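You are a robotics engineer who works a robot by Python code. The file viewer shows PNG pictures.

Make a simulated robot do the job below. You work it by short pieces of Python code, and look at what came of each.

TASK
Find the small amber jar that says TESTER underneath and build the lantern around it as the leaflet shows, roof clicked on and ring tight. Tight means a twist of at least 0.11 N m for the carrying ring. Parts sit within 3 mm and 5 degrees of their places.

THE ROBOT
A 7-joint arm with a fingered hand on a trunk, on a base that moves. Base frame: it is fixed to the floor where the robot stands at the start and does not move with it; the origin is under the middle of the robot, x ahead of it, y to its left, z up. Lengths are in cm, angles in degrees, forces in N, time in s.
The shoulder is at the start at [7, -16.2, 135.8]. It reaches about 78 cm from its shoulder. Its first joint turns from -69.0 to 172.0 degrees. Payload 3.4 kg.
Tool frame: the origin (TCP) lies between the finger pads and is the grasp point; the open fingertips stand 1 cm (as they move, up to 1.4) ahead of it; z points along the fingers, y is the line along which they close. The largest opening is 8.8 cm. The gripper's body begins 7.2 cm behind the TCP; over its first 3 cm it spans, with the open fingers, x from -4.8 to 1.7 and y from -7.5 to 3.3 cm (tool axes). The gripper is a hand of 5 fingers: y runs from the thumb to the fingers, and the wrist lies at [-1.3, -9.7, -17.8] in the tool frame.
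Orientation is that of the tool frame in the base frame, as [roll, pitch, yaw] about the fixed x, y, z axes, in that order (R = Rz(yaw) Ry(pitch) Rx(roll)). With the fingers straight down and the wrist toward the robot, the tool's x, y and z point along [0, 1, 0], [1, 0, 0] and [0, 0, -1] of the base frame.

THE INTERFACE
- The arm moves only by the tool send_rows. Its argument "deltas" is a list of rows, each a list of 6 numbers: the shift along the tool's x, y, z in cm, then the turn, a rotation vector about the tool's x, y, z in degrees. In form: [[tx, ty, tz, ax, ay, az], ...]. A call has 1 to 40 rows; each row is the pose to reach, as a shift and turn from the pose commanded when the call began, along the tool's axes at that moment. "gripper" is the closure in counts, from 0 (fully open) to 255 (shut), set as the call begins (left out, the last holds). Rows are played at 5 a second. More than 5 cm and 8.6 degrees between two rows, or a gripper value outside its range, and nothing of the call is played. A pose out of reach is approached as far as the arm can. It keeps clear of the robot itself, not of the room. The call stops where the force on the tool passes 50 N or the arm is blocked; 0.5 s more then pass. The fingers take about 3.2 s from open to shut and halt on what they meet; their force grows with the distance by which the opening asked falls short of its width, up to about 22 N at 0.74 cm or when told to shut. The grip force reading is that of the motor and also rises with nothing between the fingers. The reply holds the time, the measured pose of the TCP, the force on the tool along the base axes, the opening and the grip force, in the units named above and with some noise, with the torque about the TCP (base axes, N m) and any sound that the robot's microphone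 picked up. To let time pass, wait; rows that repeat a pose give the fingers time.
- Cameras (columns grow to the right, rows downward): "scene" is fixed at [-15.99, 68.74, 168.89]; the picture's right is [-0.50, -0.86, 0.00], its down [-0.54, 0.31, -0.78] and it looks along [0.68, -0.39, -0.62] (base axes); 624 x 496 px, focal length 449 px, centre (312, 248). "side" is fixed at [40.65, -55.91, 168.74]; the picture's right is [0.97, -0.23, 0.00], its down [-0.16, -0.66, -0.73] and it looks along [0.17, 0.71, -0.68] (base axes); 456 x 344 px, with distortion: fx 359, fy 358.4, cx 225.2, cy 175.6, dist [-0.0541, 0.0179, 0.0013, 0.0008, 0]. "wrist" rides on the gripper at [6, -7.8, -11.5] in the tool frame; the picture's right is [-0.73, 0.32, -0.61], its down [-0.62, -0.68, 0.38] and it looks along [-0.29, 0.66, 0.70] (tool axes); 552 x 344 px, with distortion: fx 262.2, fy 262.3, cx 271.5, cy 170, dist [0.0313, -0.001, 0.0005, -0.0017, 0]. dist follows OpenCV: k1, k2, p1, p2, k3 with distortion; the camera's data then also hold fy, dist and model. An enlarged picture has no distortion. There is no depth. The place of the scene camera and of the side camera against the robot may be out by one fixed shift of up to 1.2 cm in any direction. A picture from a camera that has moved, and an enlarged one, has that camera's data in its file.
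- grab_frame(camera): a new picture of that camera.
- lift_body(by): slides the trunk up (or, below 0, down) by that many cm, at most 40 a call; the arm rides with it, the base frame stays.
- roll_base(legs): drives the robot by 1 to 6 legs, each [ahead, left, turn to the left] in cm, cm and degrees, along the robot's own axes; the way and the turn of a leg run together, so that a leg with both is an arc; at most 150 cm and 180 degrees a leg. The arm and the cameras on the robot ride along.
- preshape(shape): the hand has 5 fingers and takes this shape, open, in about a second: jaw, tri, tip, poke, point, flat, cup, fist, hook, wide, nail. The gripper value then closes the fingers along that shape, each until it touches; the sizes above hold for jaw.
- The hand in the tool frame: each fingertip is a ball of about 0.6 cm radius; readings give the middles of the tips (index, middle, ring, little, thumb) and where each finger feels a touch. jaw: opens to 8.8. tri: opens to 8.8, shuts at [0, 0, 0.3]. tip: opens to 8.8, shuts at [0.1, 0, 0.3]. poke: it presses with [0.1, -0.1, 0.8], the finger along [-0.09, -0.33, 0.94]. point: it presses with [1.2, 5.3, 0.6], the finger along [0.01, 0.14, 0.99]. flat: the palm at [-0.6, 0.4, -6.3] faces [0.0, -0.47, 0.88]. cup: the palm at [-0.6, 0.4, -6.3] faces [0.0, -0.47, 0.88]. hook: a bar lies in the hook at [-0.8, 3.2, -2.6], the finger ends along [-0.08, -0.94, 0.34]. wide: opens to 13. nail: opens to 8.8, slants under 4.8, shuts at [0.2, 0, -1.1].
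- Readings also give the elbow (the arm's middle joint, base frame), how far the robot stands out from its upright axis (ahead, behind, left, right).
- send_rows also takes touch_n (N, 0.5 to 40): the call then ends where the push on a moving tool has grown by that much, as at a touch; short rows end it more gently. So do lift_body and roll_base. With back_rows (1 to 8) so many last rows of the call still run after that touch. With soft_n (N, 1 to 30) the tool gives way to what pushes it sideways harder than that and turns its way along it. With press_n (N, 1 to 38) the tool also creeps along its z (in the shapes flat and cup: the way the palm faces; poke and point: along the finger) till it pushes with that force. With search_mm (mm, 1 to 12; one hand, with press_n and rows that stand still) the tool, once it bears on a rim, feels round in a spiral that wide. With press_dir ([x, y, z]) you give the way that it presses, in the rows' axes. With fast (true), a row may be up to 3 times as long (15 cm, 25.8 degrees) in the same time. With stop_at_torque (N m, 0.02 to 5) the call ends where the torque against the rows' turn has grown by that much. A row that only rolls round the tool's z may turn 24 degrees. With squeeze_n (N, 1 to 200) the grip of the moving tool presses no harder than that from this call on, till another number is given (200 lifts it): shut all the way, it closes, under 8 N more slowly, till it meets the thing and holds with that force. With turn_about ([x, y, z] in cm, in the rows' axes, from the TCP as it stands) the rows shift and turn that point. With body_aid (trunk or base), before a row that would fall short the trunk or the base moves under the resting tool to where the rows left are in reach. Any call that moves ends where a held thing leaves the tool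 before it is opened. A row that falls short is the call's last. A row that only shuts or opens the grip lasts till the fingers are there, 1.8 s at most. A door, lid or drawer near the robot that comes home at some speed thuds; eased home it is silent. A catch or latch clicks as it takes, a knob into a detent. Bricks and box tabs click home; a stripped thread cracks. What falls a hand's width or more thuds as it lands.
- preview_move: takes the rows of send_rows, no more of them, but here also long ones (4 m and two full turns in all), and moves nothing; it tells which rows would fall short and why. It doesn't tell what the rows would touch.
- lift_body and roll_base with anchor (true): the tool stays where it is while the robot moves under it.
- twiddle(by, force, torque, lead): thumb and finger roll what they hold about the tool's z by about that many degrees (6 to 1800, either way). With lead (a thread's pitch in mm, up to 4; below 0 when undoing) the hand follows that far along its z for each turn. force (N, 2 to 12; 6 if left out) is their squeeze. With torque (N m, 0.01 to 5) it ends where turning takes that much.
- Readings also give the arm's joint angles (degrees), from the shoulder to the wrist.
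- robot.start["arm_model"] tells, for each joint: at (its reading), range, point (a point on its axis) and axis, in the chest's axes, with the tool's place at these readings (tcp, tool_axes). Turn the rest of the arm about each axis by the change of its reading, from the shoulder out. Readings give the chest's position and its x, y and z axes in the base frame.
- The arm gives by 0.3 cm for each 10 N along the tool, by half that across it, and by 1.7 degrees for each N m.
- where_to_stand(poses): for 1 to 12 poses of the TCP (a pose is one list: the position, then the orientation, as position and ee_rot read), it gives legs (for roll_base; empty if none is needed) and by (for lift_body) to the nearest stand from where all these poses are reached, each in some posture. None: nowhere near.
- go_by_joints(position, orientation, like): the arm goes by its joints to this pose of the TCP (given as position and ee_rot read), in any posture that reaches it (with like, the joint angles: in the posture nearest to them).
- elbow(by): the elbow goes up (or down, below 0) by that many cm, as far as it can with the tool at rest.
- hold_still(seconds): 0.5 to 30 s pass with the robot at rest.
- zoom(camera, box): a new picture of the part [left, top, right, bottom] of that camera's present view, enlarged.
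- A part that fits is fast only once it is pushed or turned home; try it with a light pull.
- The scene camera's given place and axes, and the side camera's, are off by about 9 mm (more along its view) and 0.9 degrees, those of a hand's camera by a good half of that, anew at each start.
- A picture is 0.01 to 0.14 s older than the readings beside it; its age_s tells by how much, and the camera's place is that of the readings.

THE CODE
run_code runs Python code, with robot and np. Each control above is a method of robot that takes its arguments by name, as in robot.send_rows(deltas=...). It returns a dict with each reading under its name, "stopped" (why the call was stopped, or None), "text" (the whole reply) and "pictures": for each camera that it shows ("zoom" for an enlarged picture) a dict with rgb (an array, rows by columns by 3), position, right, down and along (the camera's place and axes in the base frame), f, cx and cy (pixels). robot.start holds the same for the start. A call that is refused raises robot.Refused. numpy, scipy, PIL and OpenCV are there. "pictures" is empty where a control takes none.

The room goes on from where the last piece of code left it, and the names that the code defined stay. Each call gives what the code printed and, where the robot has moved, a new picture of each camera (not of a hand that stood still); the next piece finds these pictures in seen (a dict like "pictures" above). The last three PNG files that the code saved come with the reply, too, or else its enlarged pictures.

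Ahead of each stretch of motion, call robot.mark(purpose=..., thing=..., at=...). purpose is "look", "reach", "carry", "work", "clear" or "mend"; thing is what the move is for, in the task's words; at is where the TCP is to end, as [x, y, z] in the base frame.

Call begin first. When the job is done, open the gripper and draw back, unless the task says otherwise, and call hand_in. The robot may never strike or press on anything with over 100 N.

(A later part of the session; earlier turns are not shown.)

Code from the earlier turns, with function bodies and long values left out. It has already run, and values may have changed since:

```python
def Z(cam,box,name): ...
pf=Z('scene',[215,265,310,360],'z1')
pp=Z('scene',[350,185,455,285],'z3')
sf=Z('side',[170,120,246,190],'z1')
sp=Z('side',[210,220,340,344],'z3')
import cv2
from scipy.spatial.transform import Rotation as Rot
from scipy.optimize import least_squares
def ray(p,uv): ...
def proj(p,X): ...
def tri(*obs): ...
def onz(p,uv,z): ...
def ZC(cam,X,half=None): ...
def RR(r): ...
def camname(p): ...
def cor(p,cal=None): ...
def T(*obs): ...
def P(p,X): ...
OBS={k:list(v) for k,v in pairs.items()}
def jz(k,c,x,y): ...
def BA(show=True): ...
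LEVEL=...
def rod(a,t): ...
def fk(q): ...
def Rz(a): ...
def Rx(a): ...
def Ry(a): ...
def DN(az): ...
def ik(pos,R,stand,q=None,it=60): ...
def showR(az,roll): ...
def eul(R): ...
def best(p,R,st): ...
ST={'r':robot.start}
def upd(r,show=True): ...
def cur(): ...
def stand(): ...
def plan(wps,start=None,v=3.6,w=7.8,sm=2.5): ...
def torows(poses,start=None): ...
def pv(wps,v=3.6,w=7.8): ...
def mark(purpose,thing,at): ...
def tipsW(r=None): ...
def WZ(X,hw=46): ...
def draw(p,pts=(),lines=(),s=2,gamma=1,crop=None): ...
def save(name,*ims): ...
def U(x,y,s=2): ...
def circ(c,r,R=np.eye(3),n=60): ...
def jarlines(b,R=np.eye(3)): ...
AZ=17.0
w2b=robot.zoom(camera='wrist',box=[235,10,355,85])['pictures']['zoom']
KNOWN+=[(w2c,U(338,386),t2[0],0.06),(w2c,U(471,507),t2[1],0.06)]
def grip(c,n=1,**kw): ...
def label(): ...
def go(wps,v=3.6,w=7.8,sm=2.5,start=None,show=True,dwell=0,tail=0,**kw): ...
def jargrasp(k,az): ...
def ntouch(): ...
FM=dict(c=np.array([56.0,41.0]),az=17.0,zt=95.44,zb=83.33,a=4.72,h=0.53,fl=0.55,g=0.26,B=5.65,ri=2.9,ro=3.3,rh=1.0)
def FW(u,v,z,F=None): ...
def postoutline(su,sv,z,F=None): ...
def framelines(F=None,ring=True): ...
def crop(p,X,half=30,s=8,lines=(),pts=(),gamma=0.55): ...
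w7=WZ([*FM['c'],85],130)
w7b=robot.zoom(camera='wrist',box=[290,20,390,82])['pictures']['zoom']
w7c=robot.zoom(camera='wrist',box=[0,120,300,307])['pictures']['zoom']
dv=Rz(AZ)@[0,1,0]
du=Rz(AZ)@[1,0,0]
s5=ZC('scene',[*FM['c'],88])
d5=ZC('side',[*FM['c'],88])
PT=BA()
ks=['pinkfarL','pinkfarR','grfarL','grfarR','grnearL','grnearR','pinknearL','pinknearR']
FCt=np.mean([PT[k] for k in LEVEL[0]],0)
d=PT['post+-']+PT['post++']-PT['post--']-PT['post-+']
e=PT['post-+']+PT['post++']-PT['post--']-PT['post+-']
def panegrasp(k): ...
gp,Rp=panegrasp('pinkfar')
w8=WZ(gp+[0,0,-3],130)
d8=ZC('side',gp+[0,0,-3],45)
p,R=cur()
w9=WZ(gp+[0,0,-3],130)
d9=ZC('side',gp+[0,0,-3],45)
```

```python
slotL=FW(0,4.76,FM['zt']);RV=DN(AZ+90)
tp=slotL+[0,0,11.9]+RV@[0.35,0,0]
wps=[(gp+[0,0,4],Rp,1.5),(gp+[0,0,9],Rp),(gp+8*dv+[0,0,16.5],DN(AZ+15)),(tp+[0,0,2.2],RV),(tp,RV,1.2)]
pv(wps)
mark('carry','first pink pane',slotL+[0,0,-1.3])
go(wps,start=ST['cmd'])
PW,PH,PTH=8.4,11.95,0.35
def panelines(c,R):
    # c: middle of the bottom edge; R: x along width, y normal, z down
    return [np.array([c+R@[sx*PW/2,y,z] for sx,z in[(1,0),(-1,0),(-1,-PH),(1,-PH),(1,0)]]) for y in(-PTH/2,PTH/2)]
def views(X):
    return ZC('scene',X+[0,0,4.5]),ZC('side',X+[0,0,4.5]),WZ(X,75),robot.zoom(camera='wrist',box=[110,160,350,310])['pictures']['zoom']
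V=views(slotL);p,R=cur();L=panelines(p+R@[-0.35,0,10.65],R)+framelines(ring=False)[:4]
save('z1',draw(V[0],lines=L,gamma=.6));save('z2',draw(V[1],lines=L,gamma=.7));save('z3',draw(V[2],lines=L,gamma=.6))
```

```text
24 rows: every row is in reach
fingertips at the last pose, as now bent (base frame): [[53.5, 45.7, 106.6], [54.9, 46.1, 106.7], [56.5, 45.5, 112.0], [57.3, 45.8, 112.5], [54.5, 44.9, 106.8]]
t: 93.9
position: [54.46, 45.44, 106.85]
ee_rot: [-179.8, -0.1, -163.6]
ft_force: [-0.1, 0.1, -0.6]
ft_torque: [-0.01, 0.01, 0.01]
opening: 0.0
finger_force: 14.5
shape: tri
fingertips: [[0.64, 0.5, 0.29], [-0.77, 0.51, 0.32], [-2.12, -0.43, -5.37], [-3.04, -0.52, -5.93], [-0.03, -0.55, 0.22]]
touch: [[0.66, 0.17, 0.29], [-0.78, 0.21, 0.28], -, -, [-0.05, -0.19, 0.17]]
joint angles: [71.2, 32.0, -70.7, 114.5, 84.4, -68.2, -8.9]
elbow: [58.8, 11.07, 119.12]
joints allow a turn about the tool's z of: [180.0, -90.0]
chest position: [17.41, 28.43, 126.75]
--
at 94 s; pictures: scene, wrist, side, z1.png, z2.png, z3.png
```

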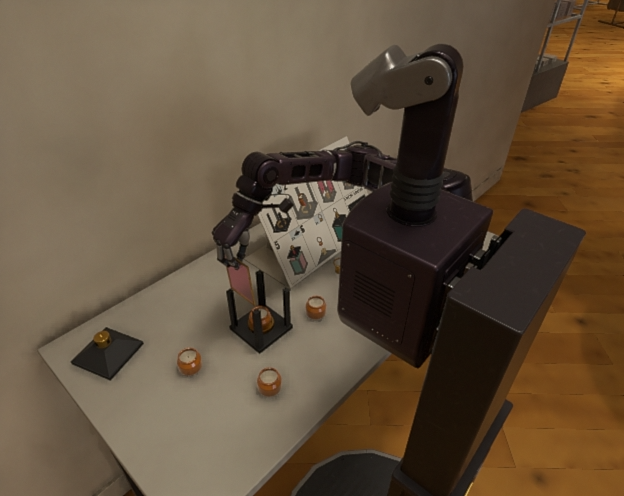

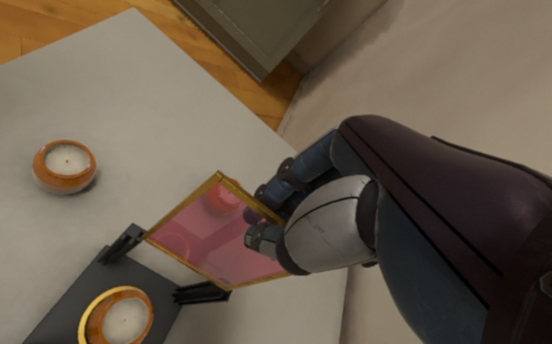

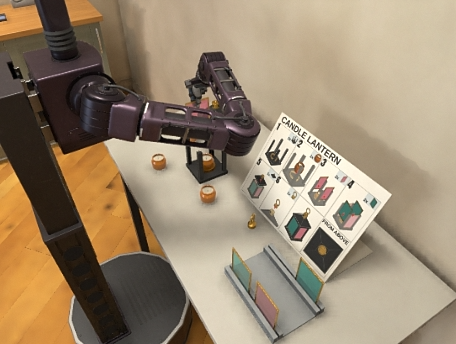

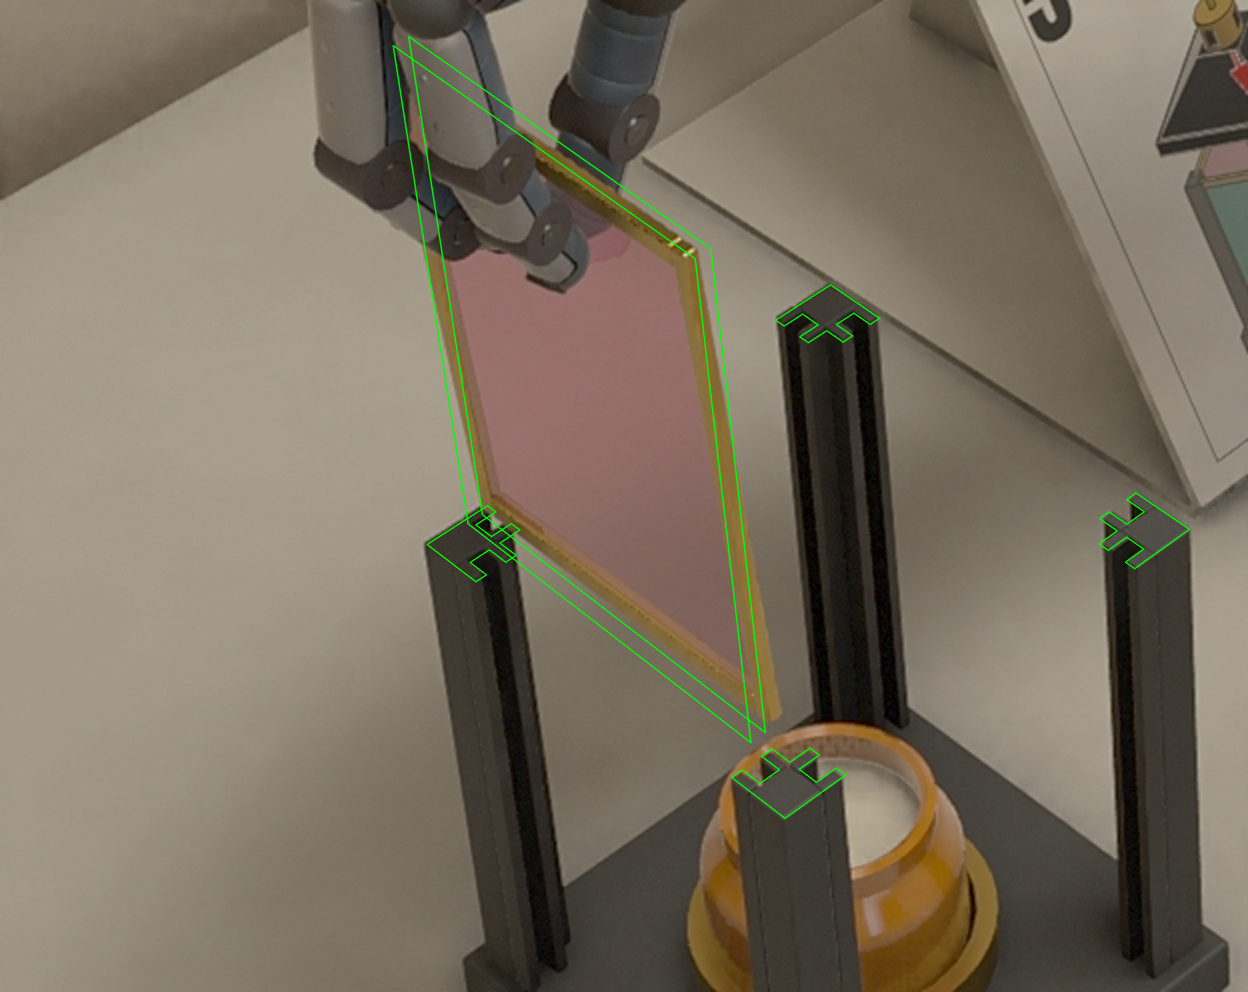

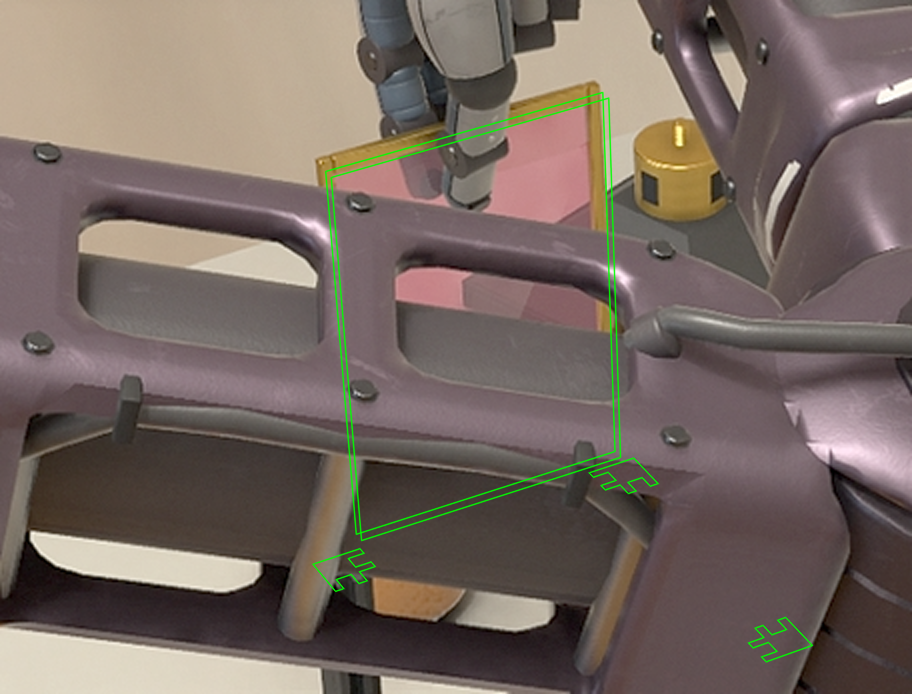

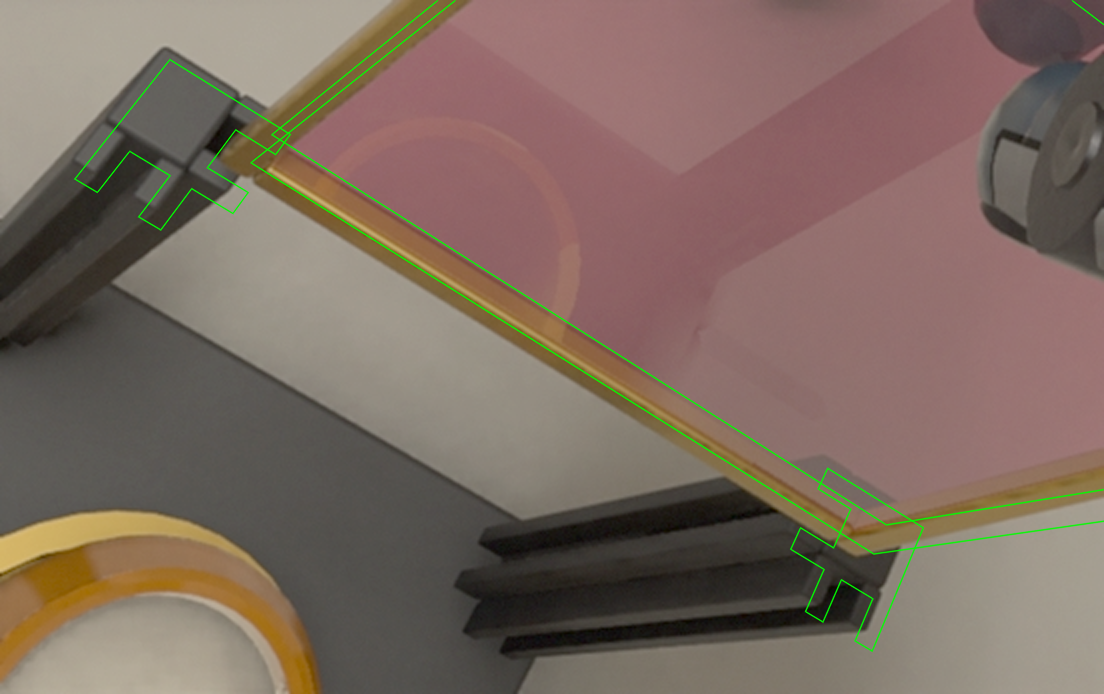

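```python
from scipy.ndimage import map_coordinates,gaussian_filter
def shiftcam(p,x,about):
    Rr=Rot.from_rotvec(x[3:],degrees=True).as_matrix();q=dict(p)
    q['position']=about+Rr@(np.array(p['position'])-about)+x[:3]
    for k in('right','down','along'): q[k]=Rr@p[k]
    return q
def locwrist(picks):
    ab=cur()[0]
    def f(x):
        r=[x[:3]/0.25,x[3:]/0.3]
        for p,uv,X in picks: r.append((P(shiftcam(p,x,ab),X)-uv)/1.0)
        return np.concatenate(r)
    s=least_squares(f,np.zeros(6));print('wrist fix',s.x,'res',s.fun[6:]);return lambda p:shiftcam(p,s.x,ab)
def gold(p):
    a=gaussian_filter(p['rgb'].astype(float),(0.7,0.7,0));return (np.minimum(a[...,0],a[...,1]*1.25)-a[...,2]*1.25)/(a.mean(2)+15)
def panepose(x,R0): return x[:3],R0@Rot.from_rotvec(x[3:6],degrees=True).as_matrix()
def sidept(side,s,y,W,H):
    return {'+':[W/2,y,-H*s],'-':[-W/2,y,-H*s],'b':[W*(s-.5),y,0],'t':[W*(s-.5),y,-H]}[side]
def fitpane(spec,c,R0,rv=(0,0,0),dims=False,rngs=(0.35,0.2,0.12)):
    x=np.r_[c,rv,PW,PH,PTH];G=[gold(p) for p,_ in spec];C=[cor(p) for p,_ in spec]
    for rng in rngs:
        M=[];c_,R_=panepose(x,R0)
        for g,q,(p,sides) in zip(G,C,spec):
            cen=proj(q,c_+R_@[0,0,-x[7]/2])
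            for side,(s0,s1) in sides.items():
                for s in np.linspace(s0,s1,max(3,int(16*(s1-s0)))):
                    X=c_+R_@sidept(side,s,0,x[6],x[7]);a=proj(q,X);b=proj(q,c_+R_@sidept(side,s+.01,0,x[6],x[7]))
                    t=(b-a)/np.linalg.norm(b-a);n=np.array([t[1],-t[0]]);n*=np.sign(n@(a-cen))
                    sg=max((-.5,.5),key=lambda y:proj(q,c_+R_@sidept(side,s,y*x[8],x[6],x[7]))@n)
                    a=proj(q,c_+R_@sidept(side,s,sg*x[8],x[6],x[7]));sc=q['f']/((X-q['position'])@q['along'])
                    if not(3<a[0]<g.shape[1]-3 and 3<a[1]<g.shape[0]-3): continue
                    d=np.arange(-rng*sc,rng*sc,0.2)
                    pr_=np.mean([map_coordinates(g,(a+k*t+np.outer(d,n)).T[::-1],order=3,mode='nearest',prefilter=False) for k in(-2,-1,0,1,2)],0)
                    gr=-np.gradient(pr_,0.2);i=gr.argmax()
                    if gr[i]>0.04 and 0<i<len(d)-1: M.append((q,side,s,sg,n,a+d[i]*n,sc))
        def f(z):
            c_,R_=panepose(z,R0)
            r=[(proj(q,c_+R_@sidept(side,s,sg*z[8],z[6],z[7]))-m)@n/sc/0.02 for q,side,s,sg,n,m,sc in M]
            return np.r_[r,(z[6:]-[PW,PH,PTH])/(0.2 if dims else 0.0005),(z[:3]-c)/1.0]
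        so=least_squares(f,x,loss='cauchy',f_scale=1.5);x=so.x
    print('n',len(M),'med',np.median(np.abs(so.fun))*0.02,'rot',x[3:6],'dims',x[6:])
    return (*panepose(x,R0),x)
def inF(X): return np.r_[(Rz(-FM['az'])@np.r_[X[:2]-FM['c'],0])[:2],X[2]-FM['zt']]
zt,zb=FM['zt'],FM['zb']
fix=locwrist([(V[2],U(165,45),FW(-5.26,5.26,zt)),(V[2],U(189,165),FW(-4.26,4.26,zt)),(V[2],U(866,631),FW(5.26,3.76,zt)),(V[2],U(487,525),FW(3.76,5.26,zb)),(V[2],U(453,584),FW(3.76,4.26,zb)),(V[2],U(461,631),FW(4.26,3.76,zb))])
Vw,Vw2=fix(V[2]),fix(V[3])
spec=[(V[0],{'+':(.05,.95),'-':(.08,.5),'b':(.2,.95),'t':(.75,.95)}),(V[1],{'t':(.03,.25),'-':(.7,.97),'+':(.94,.98)}),(V[1],{'t':(.8,.97)}),(Vw,{'b':(.05,.95),'+':(.03,.3),'-':(.05,.4)}),(Vw2,{'+':(.3,.97),'t':(.8,.97),'-':(.2,.5)})]
c,Rq,x=fitpane(spec,p+R@[-0.25,-0.35,10.55],RV,(3.3,0,0),dims=True);print(inF(c))
PW,PH,PTH=x[6:]
L=panelines(c,Rq)+framelines(ring=False)[:4]
save('z1',draw(V[0],lines=L,gamma=.6));save('z2',draw(Vw2,lines=L,gamma=.7));save('z3',draw(Vw,lines=L,gamma=.6))
```

```text
wrist fix [ 0.21 -0.1   0.08 -0.14  0.13 -0.01] res [ 0.7  -1.85 -0.47  2.05 -0.   -0.2  -0.26 -0.18 -0.21  0.44  0.2  -0.26]
n 86 med 0.008192384957955764 rot [3.69 0.5  0.43] dims [ 8.3  11.84  0.44]
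[0.09 4.34 1.15]
at 94 s; pictures: z1.png, z2.png, z3.png
```

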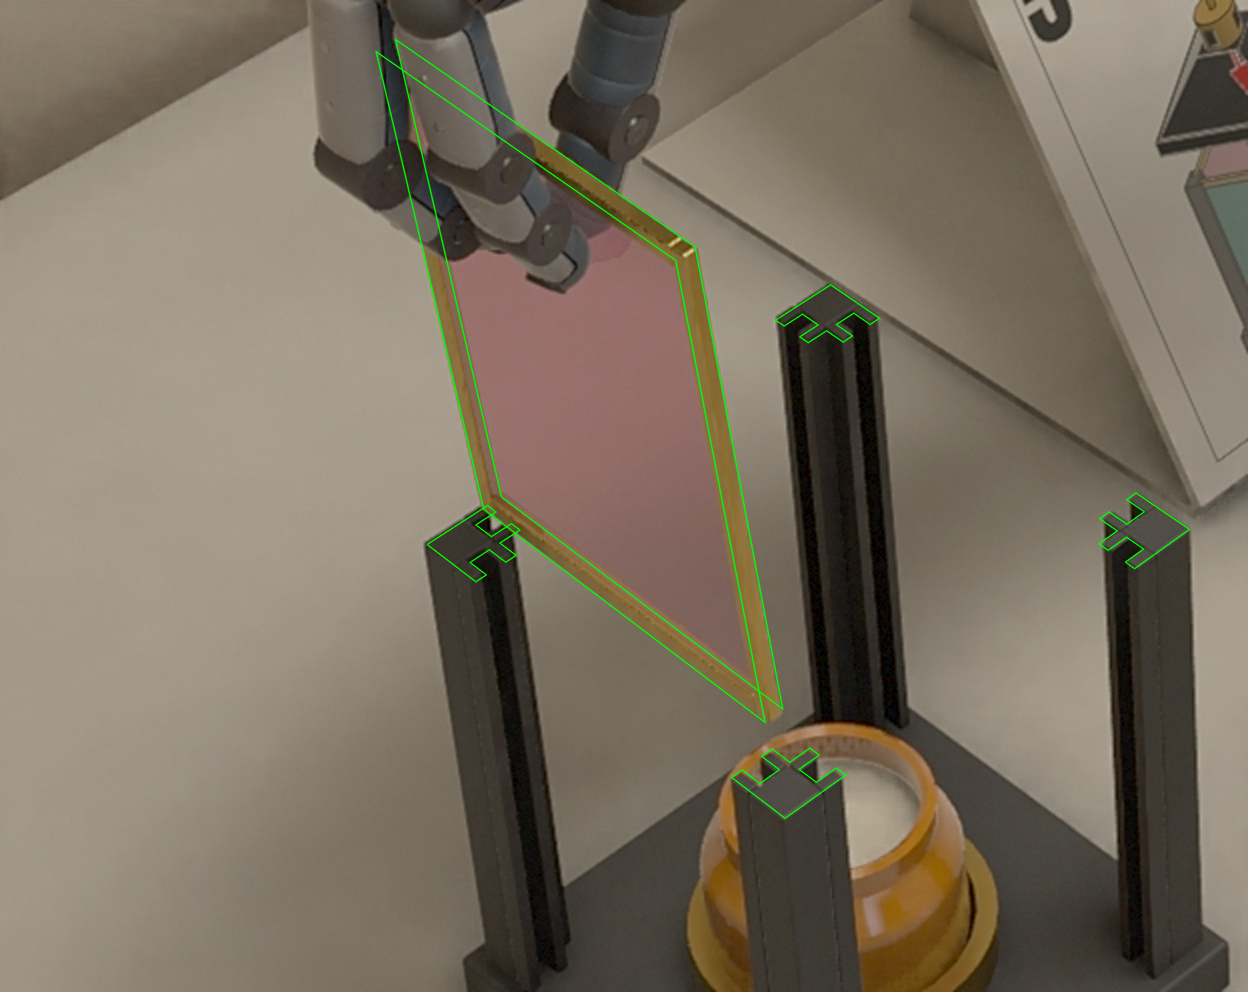

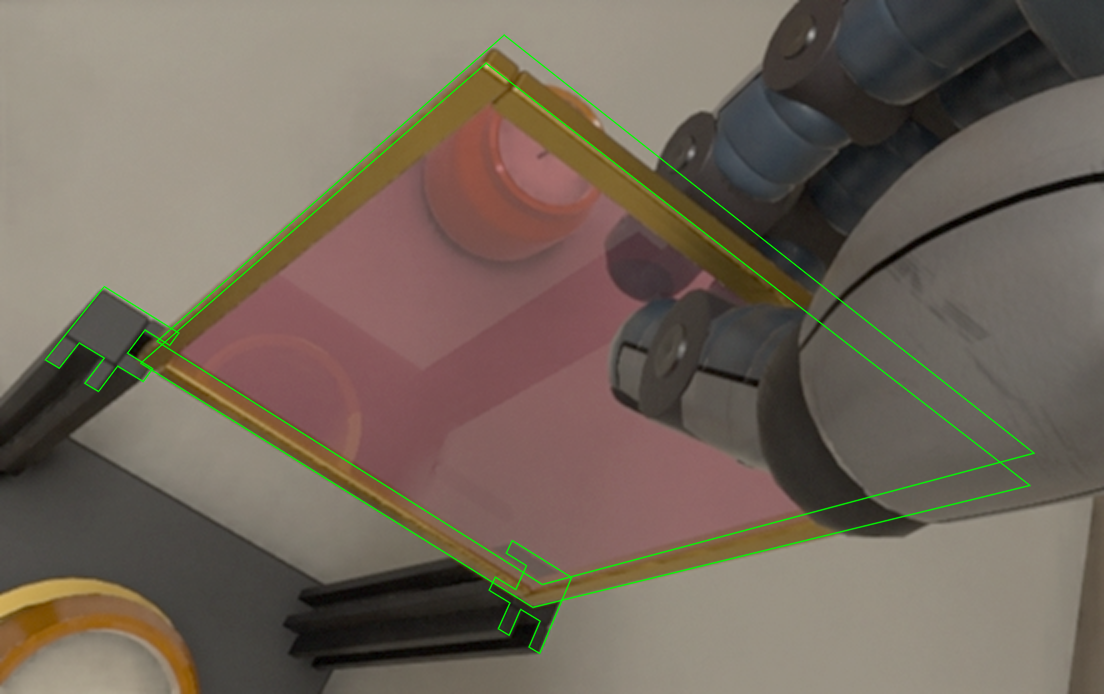

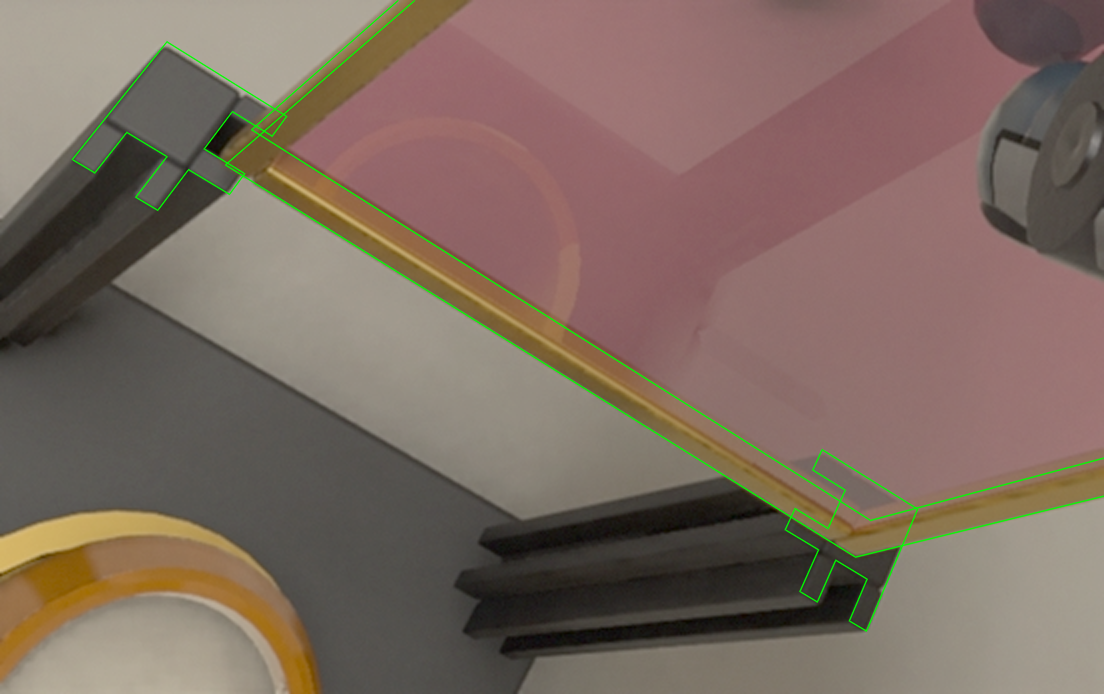

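```python
PW,PH,PTH=8.36,11.85,0.35
c,Rq,x=fitpane(spec,c,RV,x[3:6],rngs=(0.15,0.1));print(inF(c))
def carryto(c,Rq,c2,R2):
    p,R=cur();D=R2@Rq.T;return c2+D@(p-c),D@R
tgt=carryto(c,Rq,slotL+[0,0,0.35],RV)
go([tgt],v=0.5,w=2,sm=1.5)
V=views(slotL);Vw,Vw2=fix(V[2]),fix(V[3])
L=panelines(slotL+[0,0,0.35],RV)+framelines(ring=False)[:4]
save('z1',draw(V[0],lines=L,gamma=.6));save('z3',draw(Vw,lines=L,gamma=.6))
```

```text
n 79 med 0.005598225930009643 rot [3.46 0.61 0.26] dims [ 8.36 11.85  0.35]
[0.09 4.33 1.05]
t: 94.9
position: [54.43, 45.3, 106.37]
ee_rot: [177.1, 0.5, -163.1]
ft_force: [-0.5, 0.1, -0.7]
ft_torque: [-0.03, -0.02, -0.01]
opening: 0.0
finger_force: 13.7
shape: tri
fingertips: [[0.64, 0.5, 0.29], [-0.77, 0.51, 0.32], [-2.12, -0.43, -5.37], [-3.04, -0.52, -5.93], [-0.03, -0.55, 0.22]]
touch: [[0.67, 0.19, 0.34], [-0.85, 0.21, 0.26], -, -, [0.07, -0.2, 0.15]]
joint angles: [68.5, 34.2, -69.8, 115.8, 84.0, -65.0, -11.4]
elbow: [58.45, 10.09, 117.89]
joints allow a turn about the tool's z of: [190.0, -130.0]
chest position: [17.41, 28.42, 126.75]
--
at 95 s; pictures: scene, wrist, side, z1.png, z3.png
```

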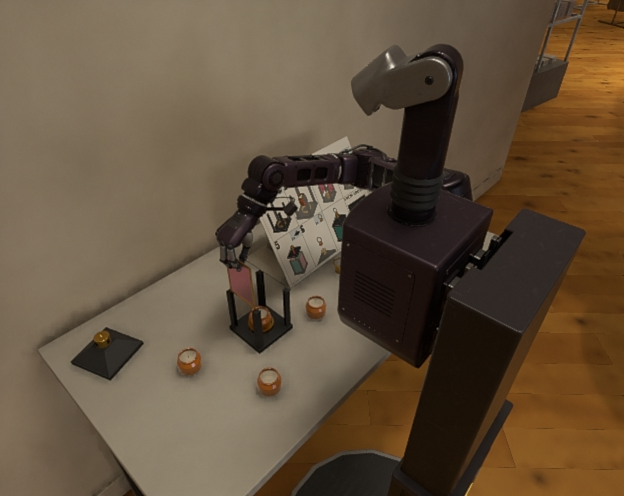

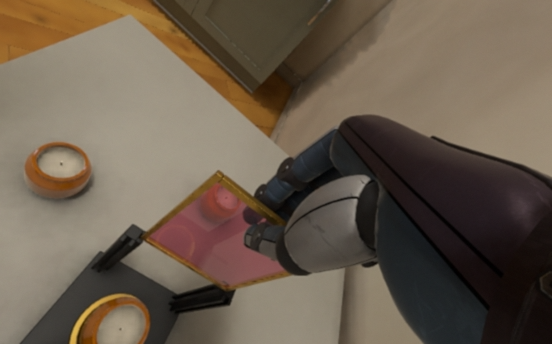

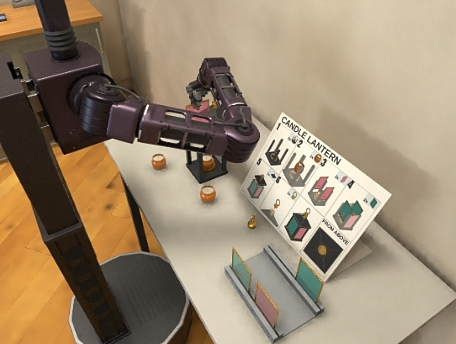

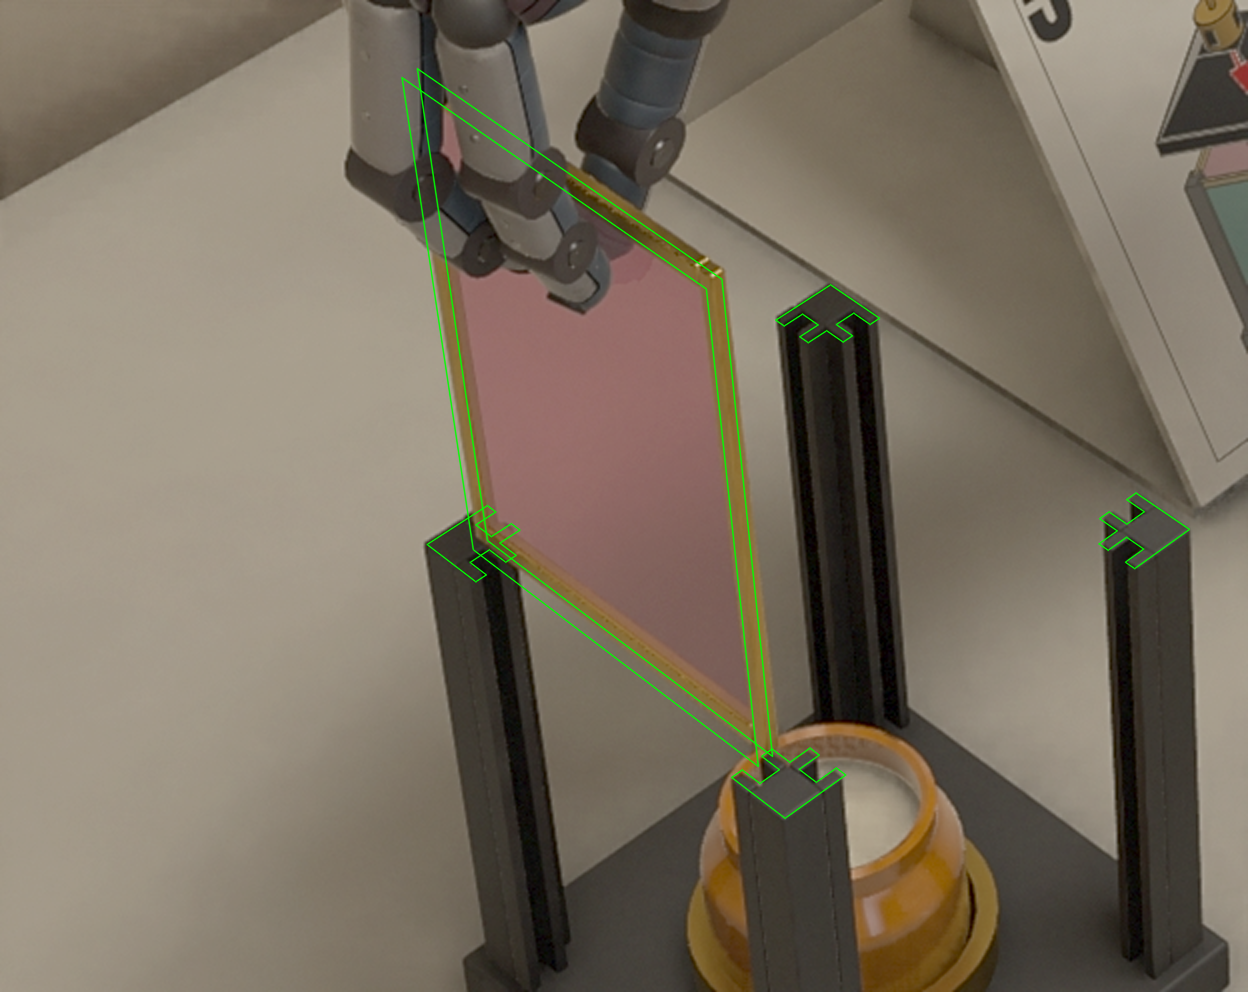

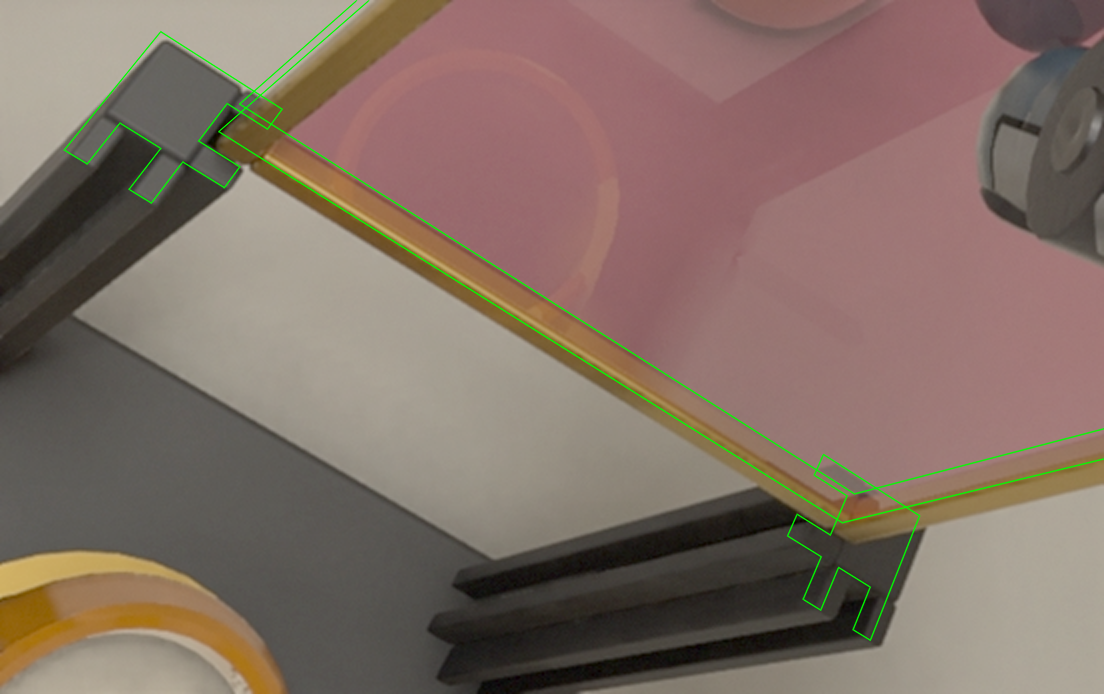

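```python
def frameboxes(F=None):
    F=F or FM;a,h,fl,g,B=F['a'],F['h'],F['fl'],F['g'],F['B'];e=0.015;bs=[(-B+e,B-e,-B+e,B-e,F['zb']-1.3,F['zb']-e)]
    for su in(1,-1):
        for sv in(1,-1):
            for u0,u1,v0,v1 in[(a-h,a+h,a-h,a+h),(a-h-fl,a,a+g,a+h),(a-h-fl,a,a-h,a-g),(a+g,a+h,a-h-fl,a),(a-h,a-g,a-h-fl,a)]:
                bs.append((su*(u0+e),su*(u1-e),sv*(v0+e),sv*(v1-e),F['zb']-0.1,F['zt']-e))
    return [np.array([FW(u,v,z,F) for u in b[:2] for v in b[2:4] for z in b[4:]]) for b in bs]
BE=[(i,j) for i in range(8) for j in range(i+1,8) if bin(i^j).count('1')==1]
def frameedges(p,rng,F=None):
    q=cor(p);H,W=p['rgb'].shape[:2];m=np.zeros((H,W),np.uint8);bx=frameboxes(F)
    g=np.log(gaussian_filter(p['rgb'].astype(float).mean(2),0.7)+60)
    g=gaussian_filter(p['rgb'].astype(float).mean(2),0.7)
    for b in bx:
        if ((b-q['position'])@q['along']).min()>1: cv2.fillConvexPoly(m,cv2.convexHull((np.clip(proj(q,b),-8000,8000)*16).astype(np.int32)),1,shift=4)
    M=[]
    for bi,b in enumerate(bx):
        for i,j in BE:
            if bi==0 and i%2==0 and j%2==0: continue
            n_=max(1,int(np.linalg.norm(b[i]-b[j])/0.45));X=b[i]+np.outer((np.arange(n_)+.5)/n_,b[j]-b[i])
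            A=np.atleast_2d(proj(q,X));B_=np.atleast_2d(proj(q,X+0.001*(b[j]-b[i])))
            for Xk,a,b2 in zip(X,A,B_):
                if not(8<a[0]<W-8 and 8<a[1]<H-8): continue
                t=(b2-a)/(np.linalg.norm(b2-a)+1e-12);n=np.array([t[1],-t[0]])
                v=lambda k:m[int(round(a[1]+k*n[1])),int(round(a[0]+k*n[0]))]
                if v(1.8)==v(-1.8): continue
                if v(1.8): n=-n
                if v(5) or not v(-4): continue
                sc=q['f']/((Xk-q['position'])@q['along']);d=np.arange(-rng*sc-1,rng*sc+1,0.2)
                pr_=map_coordinates(g,(a+np.outer(d,n)).T[::-1],order=3,mode='nearest',prefilter=False);gr=np.gradient(pr_,0.2);k=gr.argmax()
                if gr[k]>14 and 0<k<len(d)-1 and pr_[max(k-10,0)]<75: M.append((Xk,n,a+d[k]*n,sc))
    return [np.array(z) for z in zip(*M)] if M else None
def autowrist(ps,x0=np.zeros(6),rngs=(0.4,0.2,0.08)):
    ab=cur()[0];x=np.array(x0,float)
    for rng in rngs:
        Ms=[frameedges(shiftcam(p,x,ab),rng) for p in ps]
        def f(z):
            return np.concatenate([((P(shiftcam(p,z,ab),M[0])-M[2])*M[1]).sum(1)/M[3]/0.02 for p,M in zip(ps,Ms) if M]+[z[:3]/0.3,z[3:]/0.3])
        s=least_squares(f,x,loss='cauchy',f_scale=max(1,rng/0.04));x=s.x
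    print('wrist fix',x,'n',len(s.fun),'med',np.median(np.abs(s.fun))*0.02);return lambda p:shiftcam(p,x,ab)
def fitframe(ps,rngs=(0.3,0.1)):
    x=np.zeros(3)
    mk=lambda z:dict(FM,c=FM['c']+z[:2],az=FM['az']+z[2])
    for rng in rngs:
        F=mk(x);Ms=[frameedges(p,rng,F) for p in ps]
        def f(z):
            out=[]
            for p,M in zip(ps,Ms):
                if not M: continue
                X=(M[0]-[*F['c'],0])@Rz(z[2]-x[2]).T+[*mk(z)['c'],0];out.append(((P(p,X)-M[2])*M[1]).sum(1)/M[3]/0.02)
            return np.concatenate(out)
        s=least_squares(f,x,loss='cauchy',f_scale=max(1,rng/0.05));x=s.x
    print('frame moved',x,'n',len(s.fun),'med',np.median(np.abs(s.fun))*0.02);return mk(x)
fitframe([s5,d5]);fitframe([V[0]])
wbig=robot.zoom(camera='wrist',box=[20,200,260,344])['pictures']['zoom']
fix=autowrist([V[2],wbig]);Vw,Vw2=fix(V[2]),fix(V[3])
def mkspec(): return [(V[0],{'+':(.1,.95),'-':(.08,.5),'b':(.2,.9),'t':(.75,.95)}),(V[1],{'t':(.03,.25),'-':(.7,.97),'+':(.94,.98)}),(V[1],{'t':(.8,.97)}),(Vw,{'b':(.05,.95),'+':(.03,.3),'-':(.05,.4)}),(Vw2,{'+':(.3,.97),'-':(.2,.5)})]
c,Rq,x=fitpane(mkspec(),slotL+[0,0,.45]-0.1*dv,RV);print(inF(c))
L=panelines(c,Rq)+framelines(ring=False)[:4]
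save('z3',draw(Vw,lines=L,gamma=.6))
```

```text
frame moved [0.01 0.01 0.15] n 421 med 0.033572885861412494
frame moved [-0.01 -0.01  0.36] n 195 med 0.01951381925838218
wrist fix [ 0.11  0.01 -0.2  -0.17 -0.04 -0.01] n 226 med 0.009929173547873447
n 82 med 0.009046574901346631 rot [ 0.65 -0.04 -0.33] dims [ 8.36 11.85  0.35]
[0.02 4.58 0.52]
at 95 s; pictures: z3.png
```

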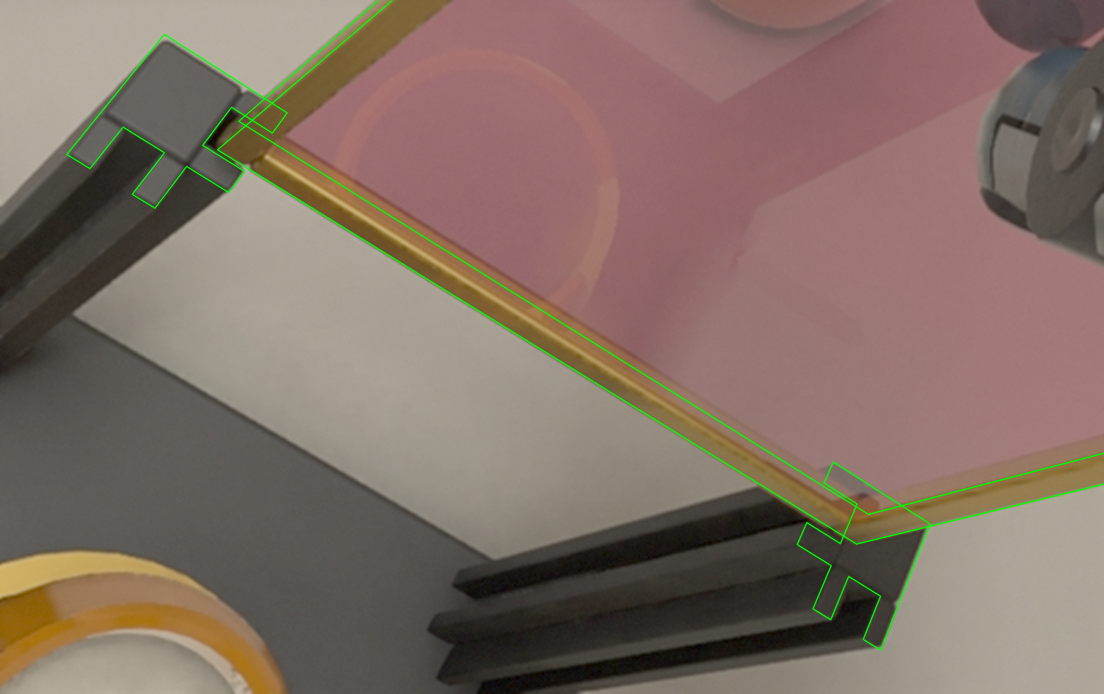

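```python
FM['az']=17.1;RV=DN(107.1);slotL=FW(0,4.75,FM['zt'])
def measure(slot,R0,h,rv=(0,0,0),c0=None,rngs=(0.35,0.2,0.12)):
    global V,Vw,Vw2,fix
    V=views(slot);wbig=robot.zoom(camera='wrist',box=[20,150,330,344])['pictures']['zoom']
    fix=autowrist([V[2],wbig]);Vw,Vw2=fix(V[2]),fix(V[3])
    c,Rq,x=fitpane(mkspec(),slot+[0,0,h] if c0 is None else c0,R0,rv,rngs=rngs);print('foot',inF(c))
    L=panelines(c,Rq)+framelines(ring=False)[:4]
    save('z1',draw(V[0],lines=L,gamma=.6));save('z3',draw(Vw,lines=L,gamma=.6));return c,Rq
go([carryto(c,Rq,slotL+[0,0,0.15],RV)],v=0.3,w=2,sm=1)
c,Rq=measure(slotL,RV,0.15)
```

```text
t: 95.9
position: [54.32, 45.32, 105.94]
ee_rot: [176.1, 0.3, -163.5]
ft_force: [0.1, -0.5, 0.1]
ft_torque: [-0.02, 0.04, 0.0]
opening: 0.0
finger_force: 14.7
shape: tri
fingertips: [[0.73, 0.52, 0.41], [-0.79, 0.64, 0.38], [-2.04, -0.37, -5.5], [-3.04, -0.52, -5.93], [0.03, -0.53, 0.23]]
touch: [[0.73, 0.12, 0.39], [-0.8, 0.25, 0.29], -, -, [0.01, -0.22, 0.25]]
joint angles: [67.5, 34.6, -69.7, 116.2, 83.3, -63.9, -11.1]
elbow: [58.05, 9.64, 117.56]
joints allow a turn about the tool's z of: [190.0, -140.0]
chest position: [17.4, 28.43, 126.75]
--
wrist fix [ 0.01  0.05 -0.03 -0.01 -0.07  0.25] n 223 med 0.012350274466230042
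n 83 med 0.008455567816951151 rot [-0.16 -0.32  0.1 ] dims [ 8.36 11.85  0.35]
foot [-0.07  4.83  0.11]
at 96 s; pictures: scene, wrist, side, z1.png, z3.png
```

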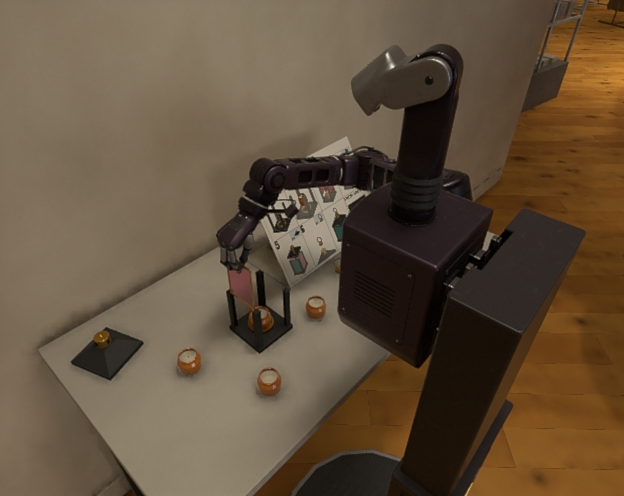

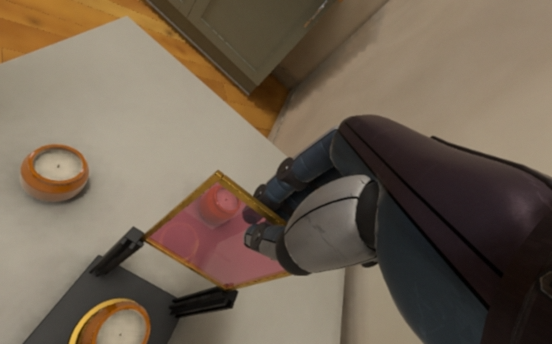

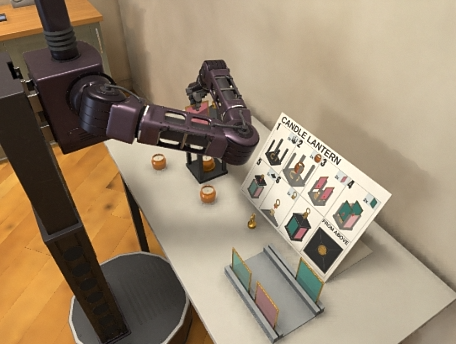

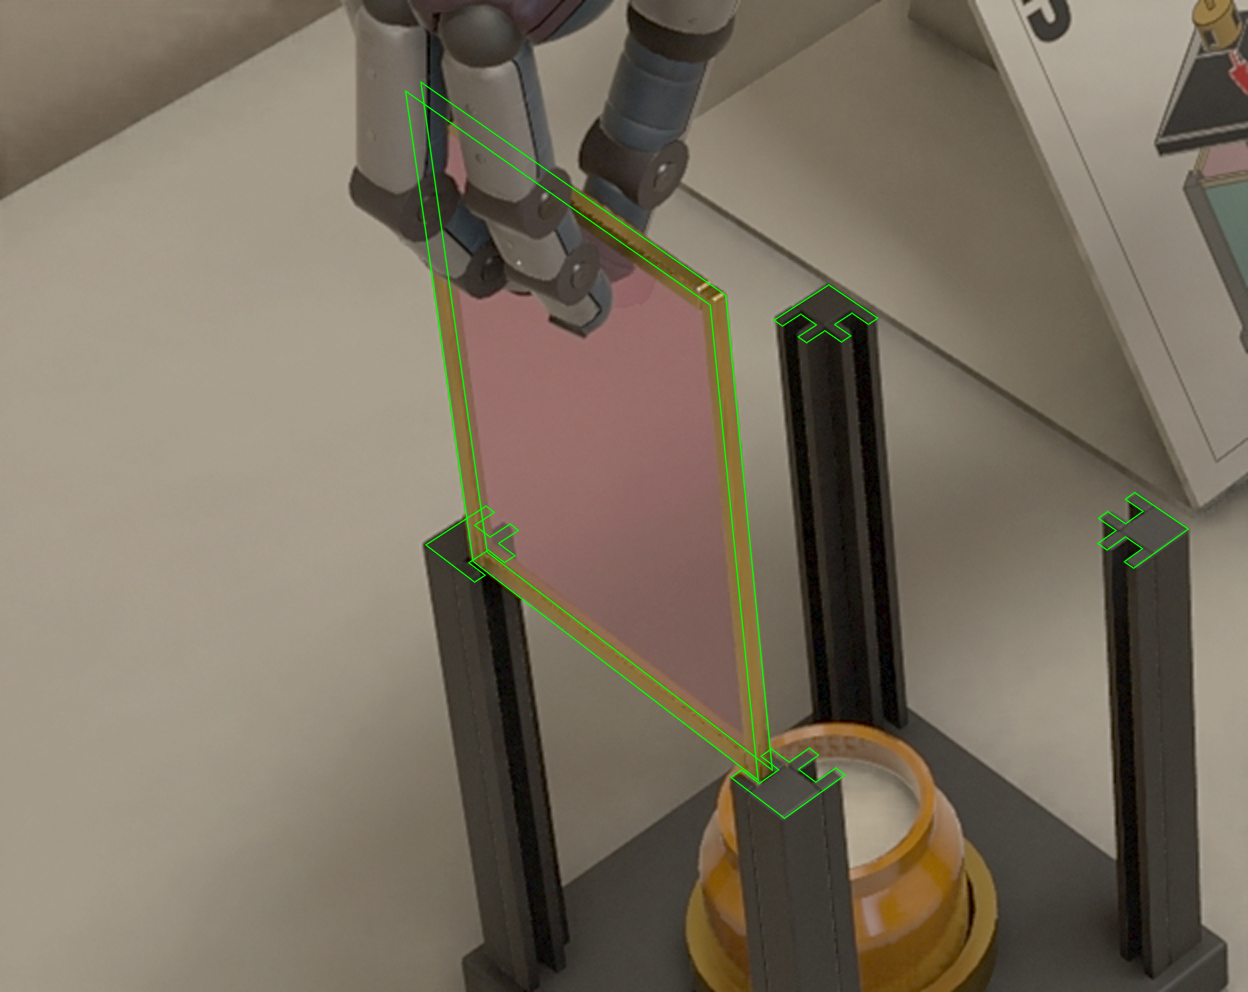

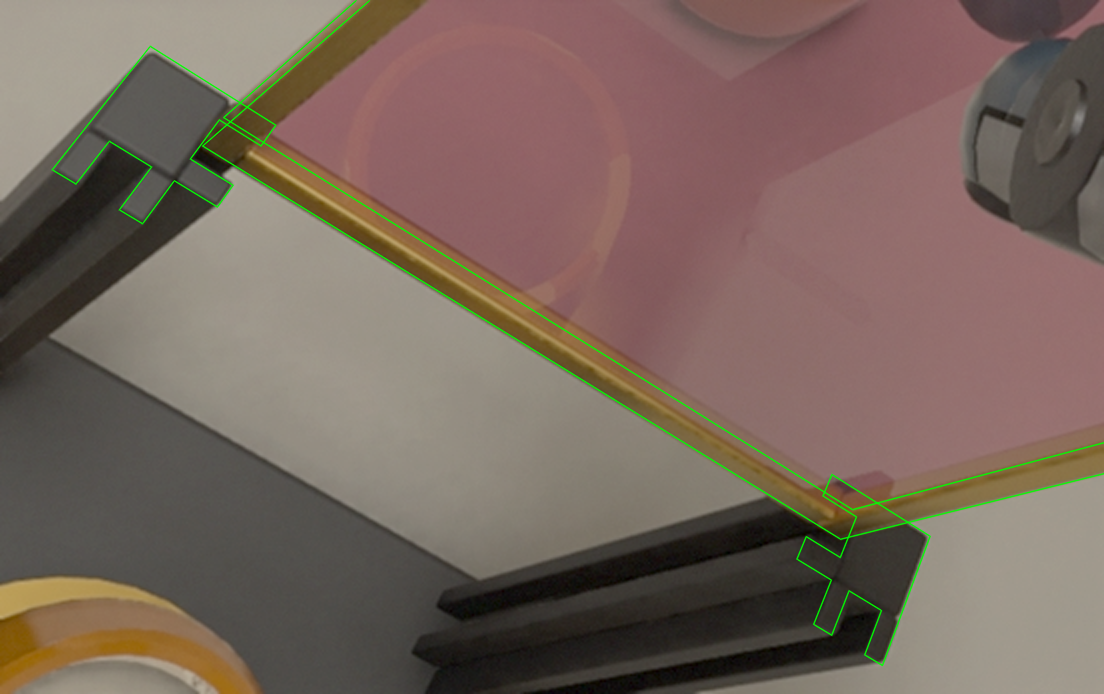

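```python
p,R=cur();sh=0.06*du-0.07*dv
mark('work','first pink pane into its grooves',slotL+[0,0,-1.5])
go([(p+sh+[0,0,-0.02],R,0.1),(p+sh+[0,0,-0.4],R,0.13),(p+sh+[0,0,-1.2],R,0.3)],sm=0.8,touch_n=2.5)
c,Rq=measure(slotL,RV,cur()[0][2]-p[2]+0.11)
```

```text
t: 97.4
position: [54.54, 45.24, 105.9]
ee_rot: [176.1, 0.3, -163.5]
ft_force: [1.3, 0.8, -0.6]
ft_torque: [0.0, 0.03, -0.01]
opening: 0.0
finger_force: 13.7
shape: tri
fingertips: [[0.84, 0.44, 0.43], [-0.66, 0.6, 0.23], [-2.11, -0.36, -5.47], [-3.04, -0.52, -5.93], [0.03, -0.53, 0.23]]
touch: [[0.79, 0.2, 0.43], [-0.7, 0.12, 0.18], -, -, [0.01, -0.13, 0.19]]
joint angles: [67.4, 34.7, -69.7, 116.0, 83.4, -63.8, -11.4]
elbow: [58.05, 9.64, 117.56]
joints allow a turn about the tool's z of: [190.0, -140.0]
chest position: [17.4, 28.42, 126.74]
stopped in row 5: the force on the tool changed by as much as was asked; the commanded pose now lies on the row's line, as far along as the tool got
--
wrist fix [ 0.06  0.03 -0.21 -0.06 -0.15  0.11] n 220 med 0.013404941262060485
n 83 med 0.0099861054503581 rot [ 2.25 -0.02 -1.53] dims [ 8.36 11.85  0.35]
foot [-0.03  4.37  0.05]
at 97 s; pictures: scene, wrist, side, z1.png, z3.png
```

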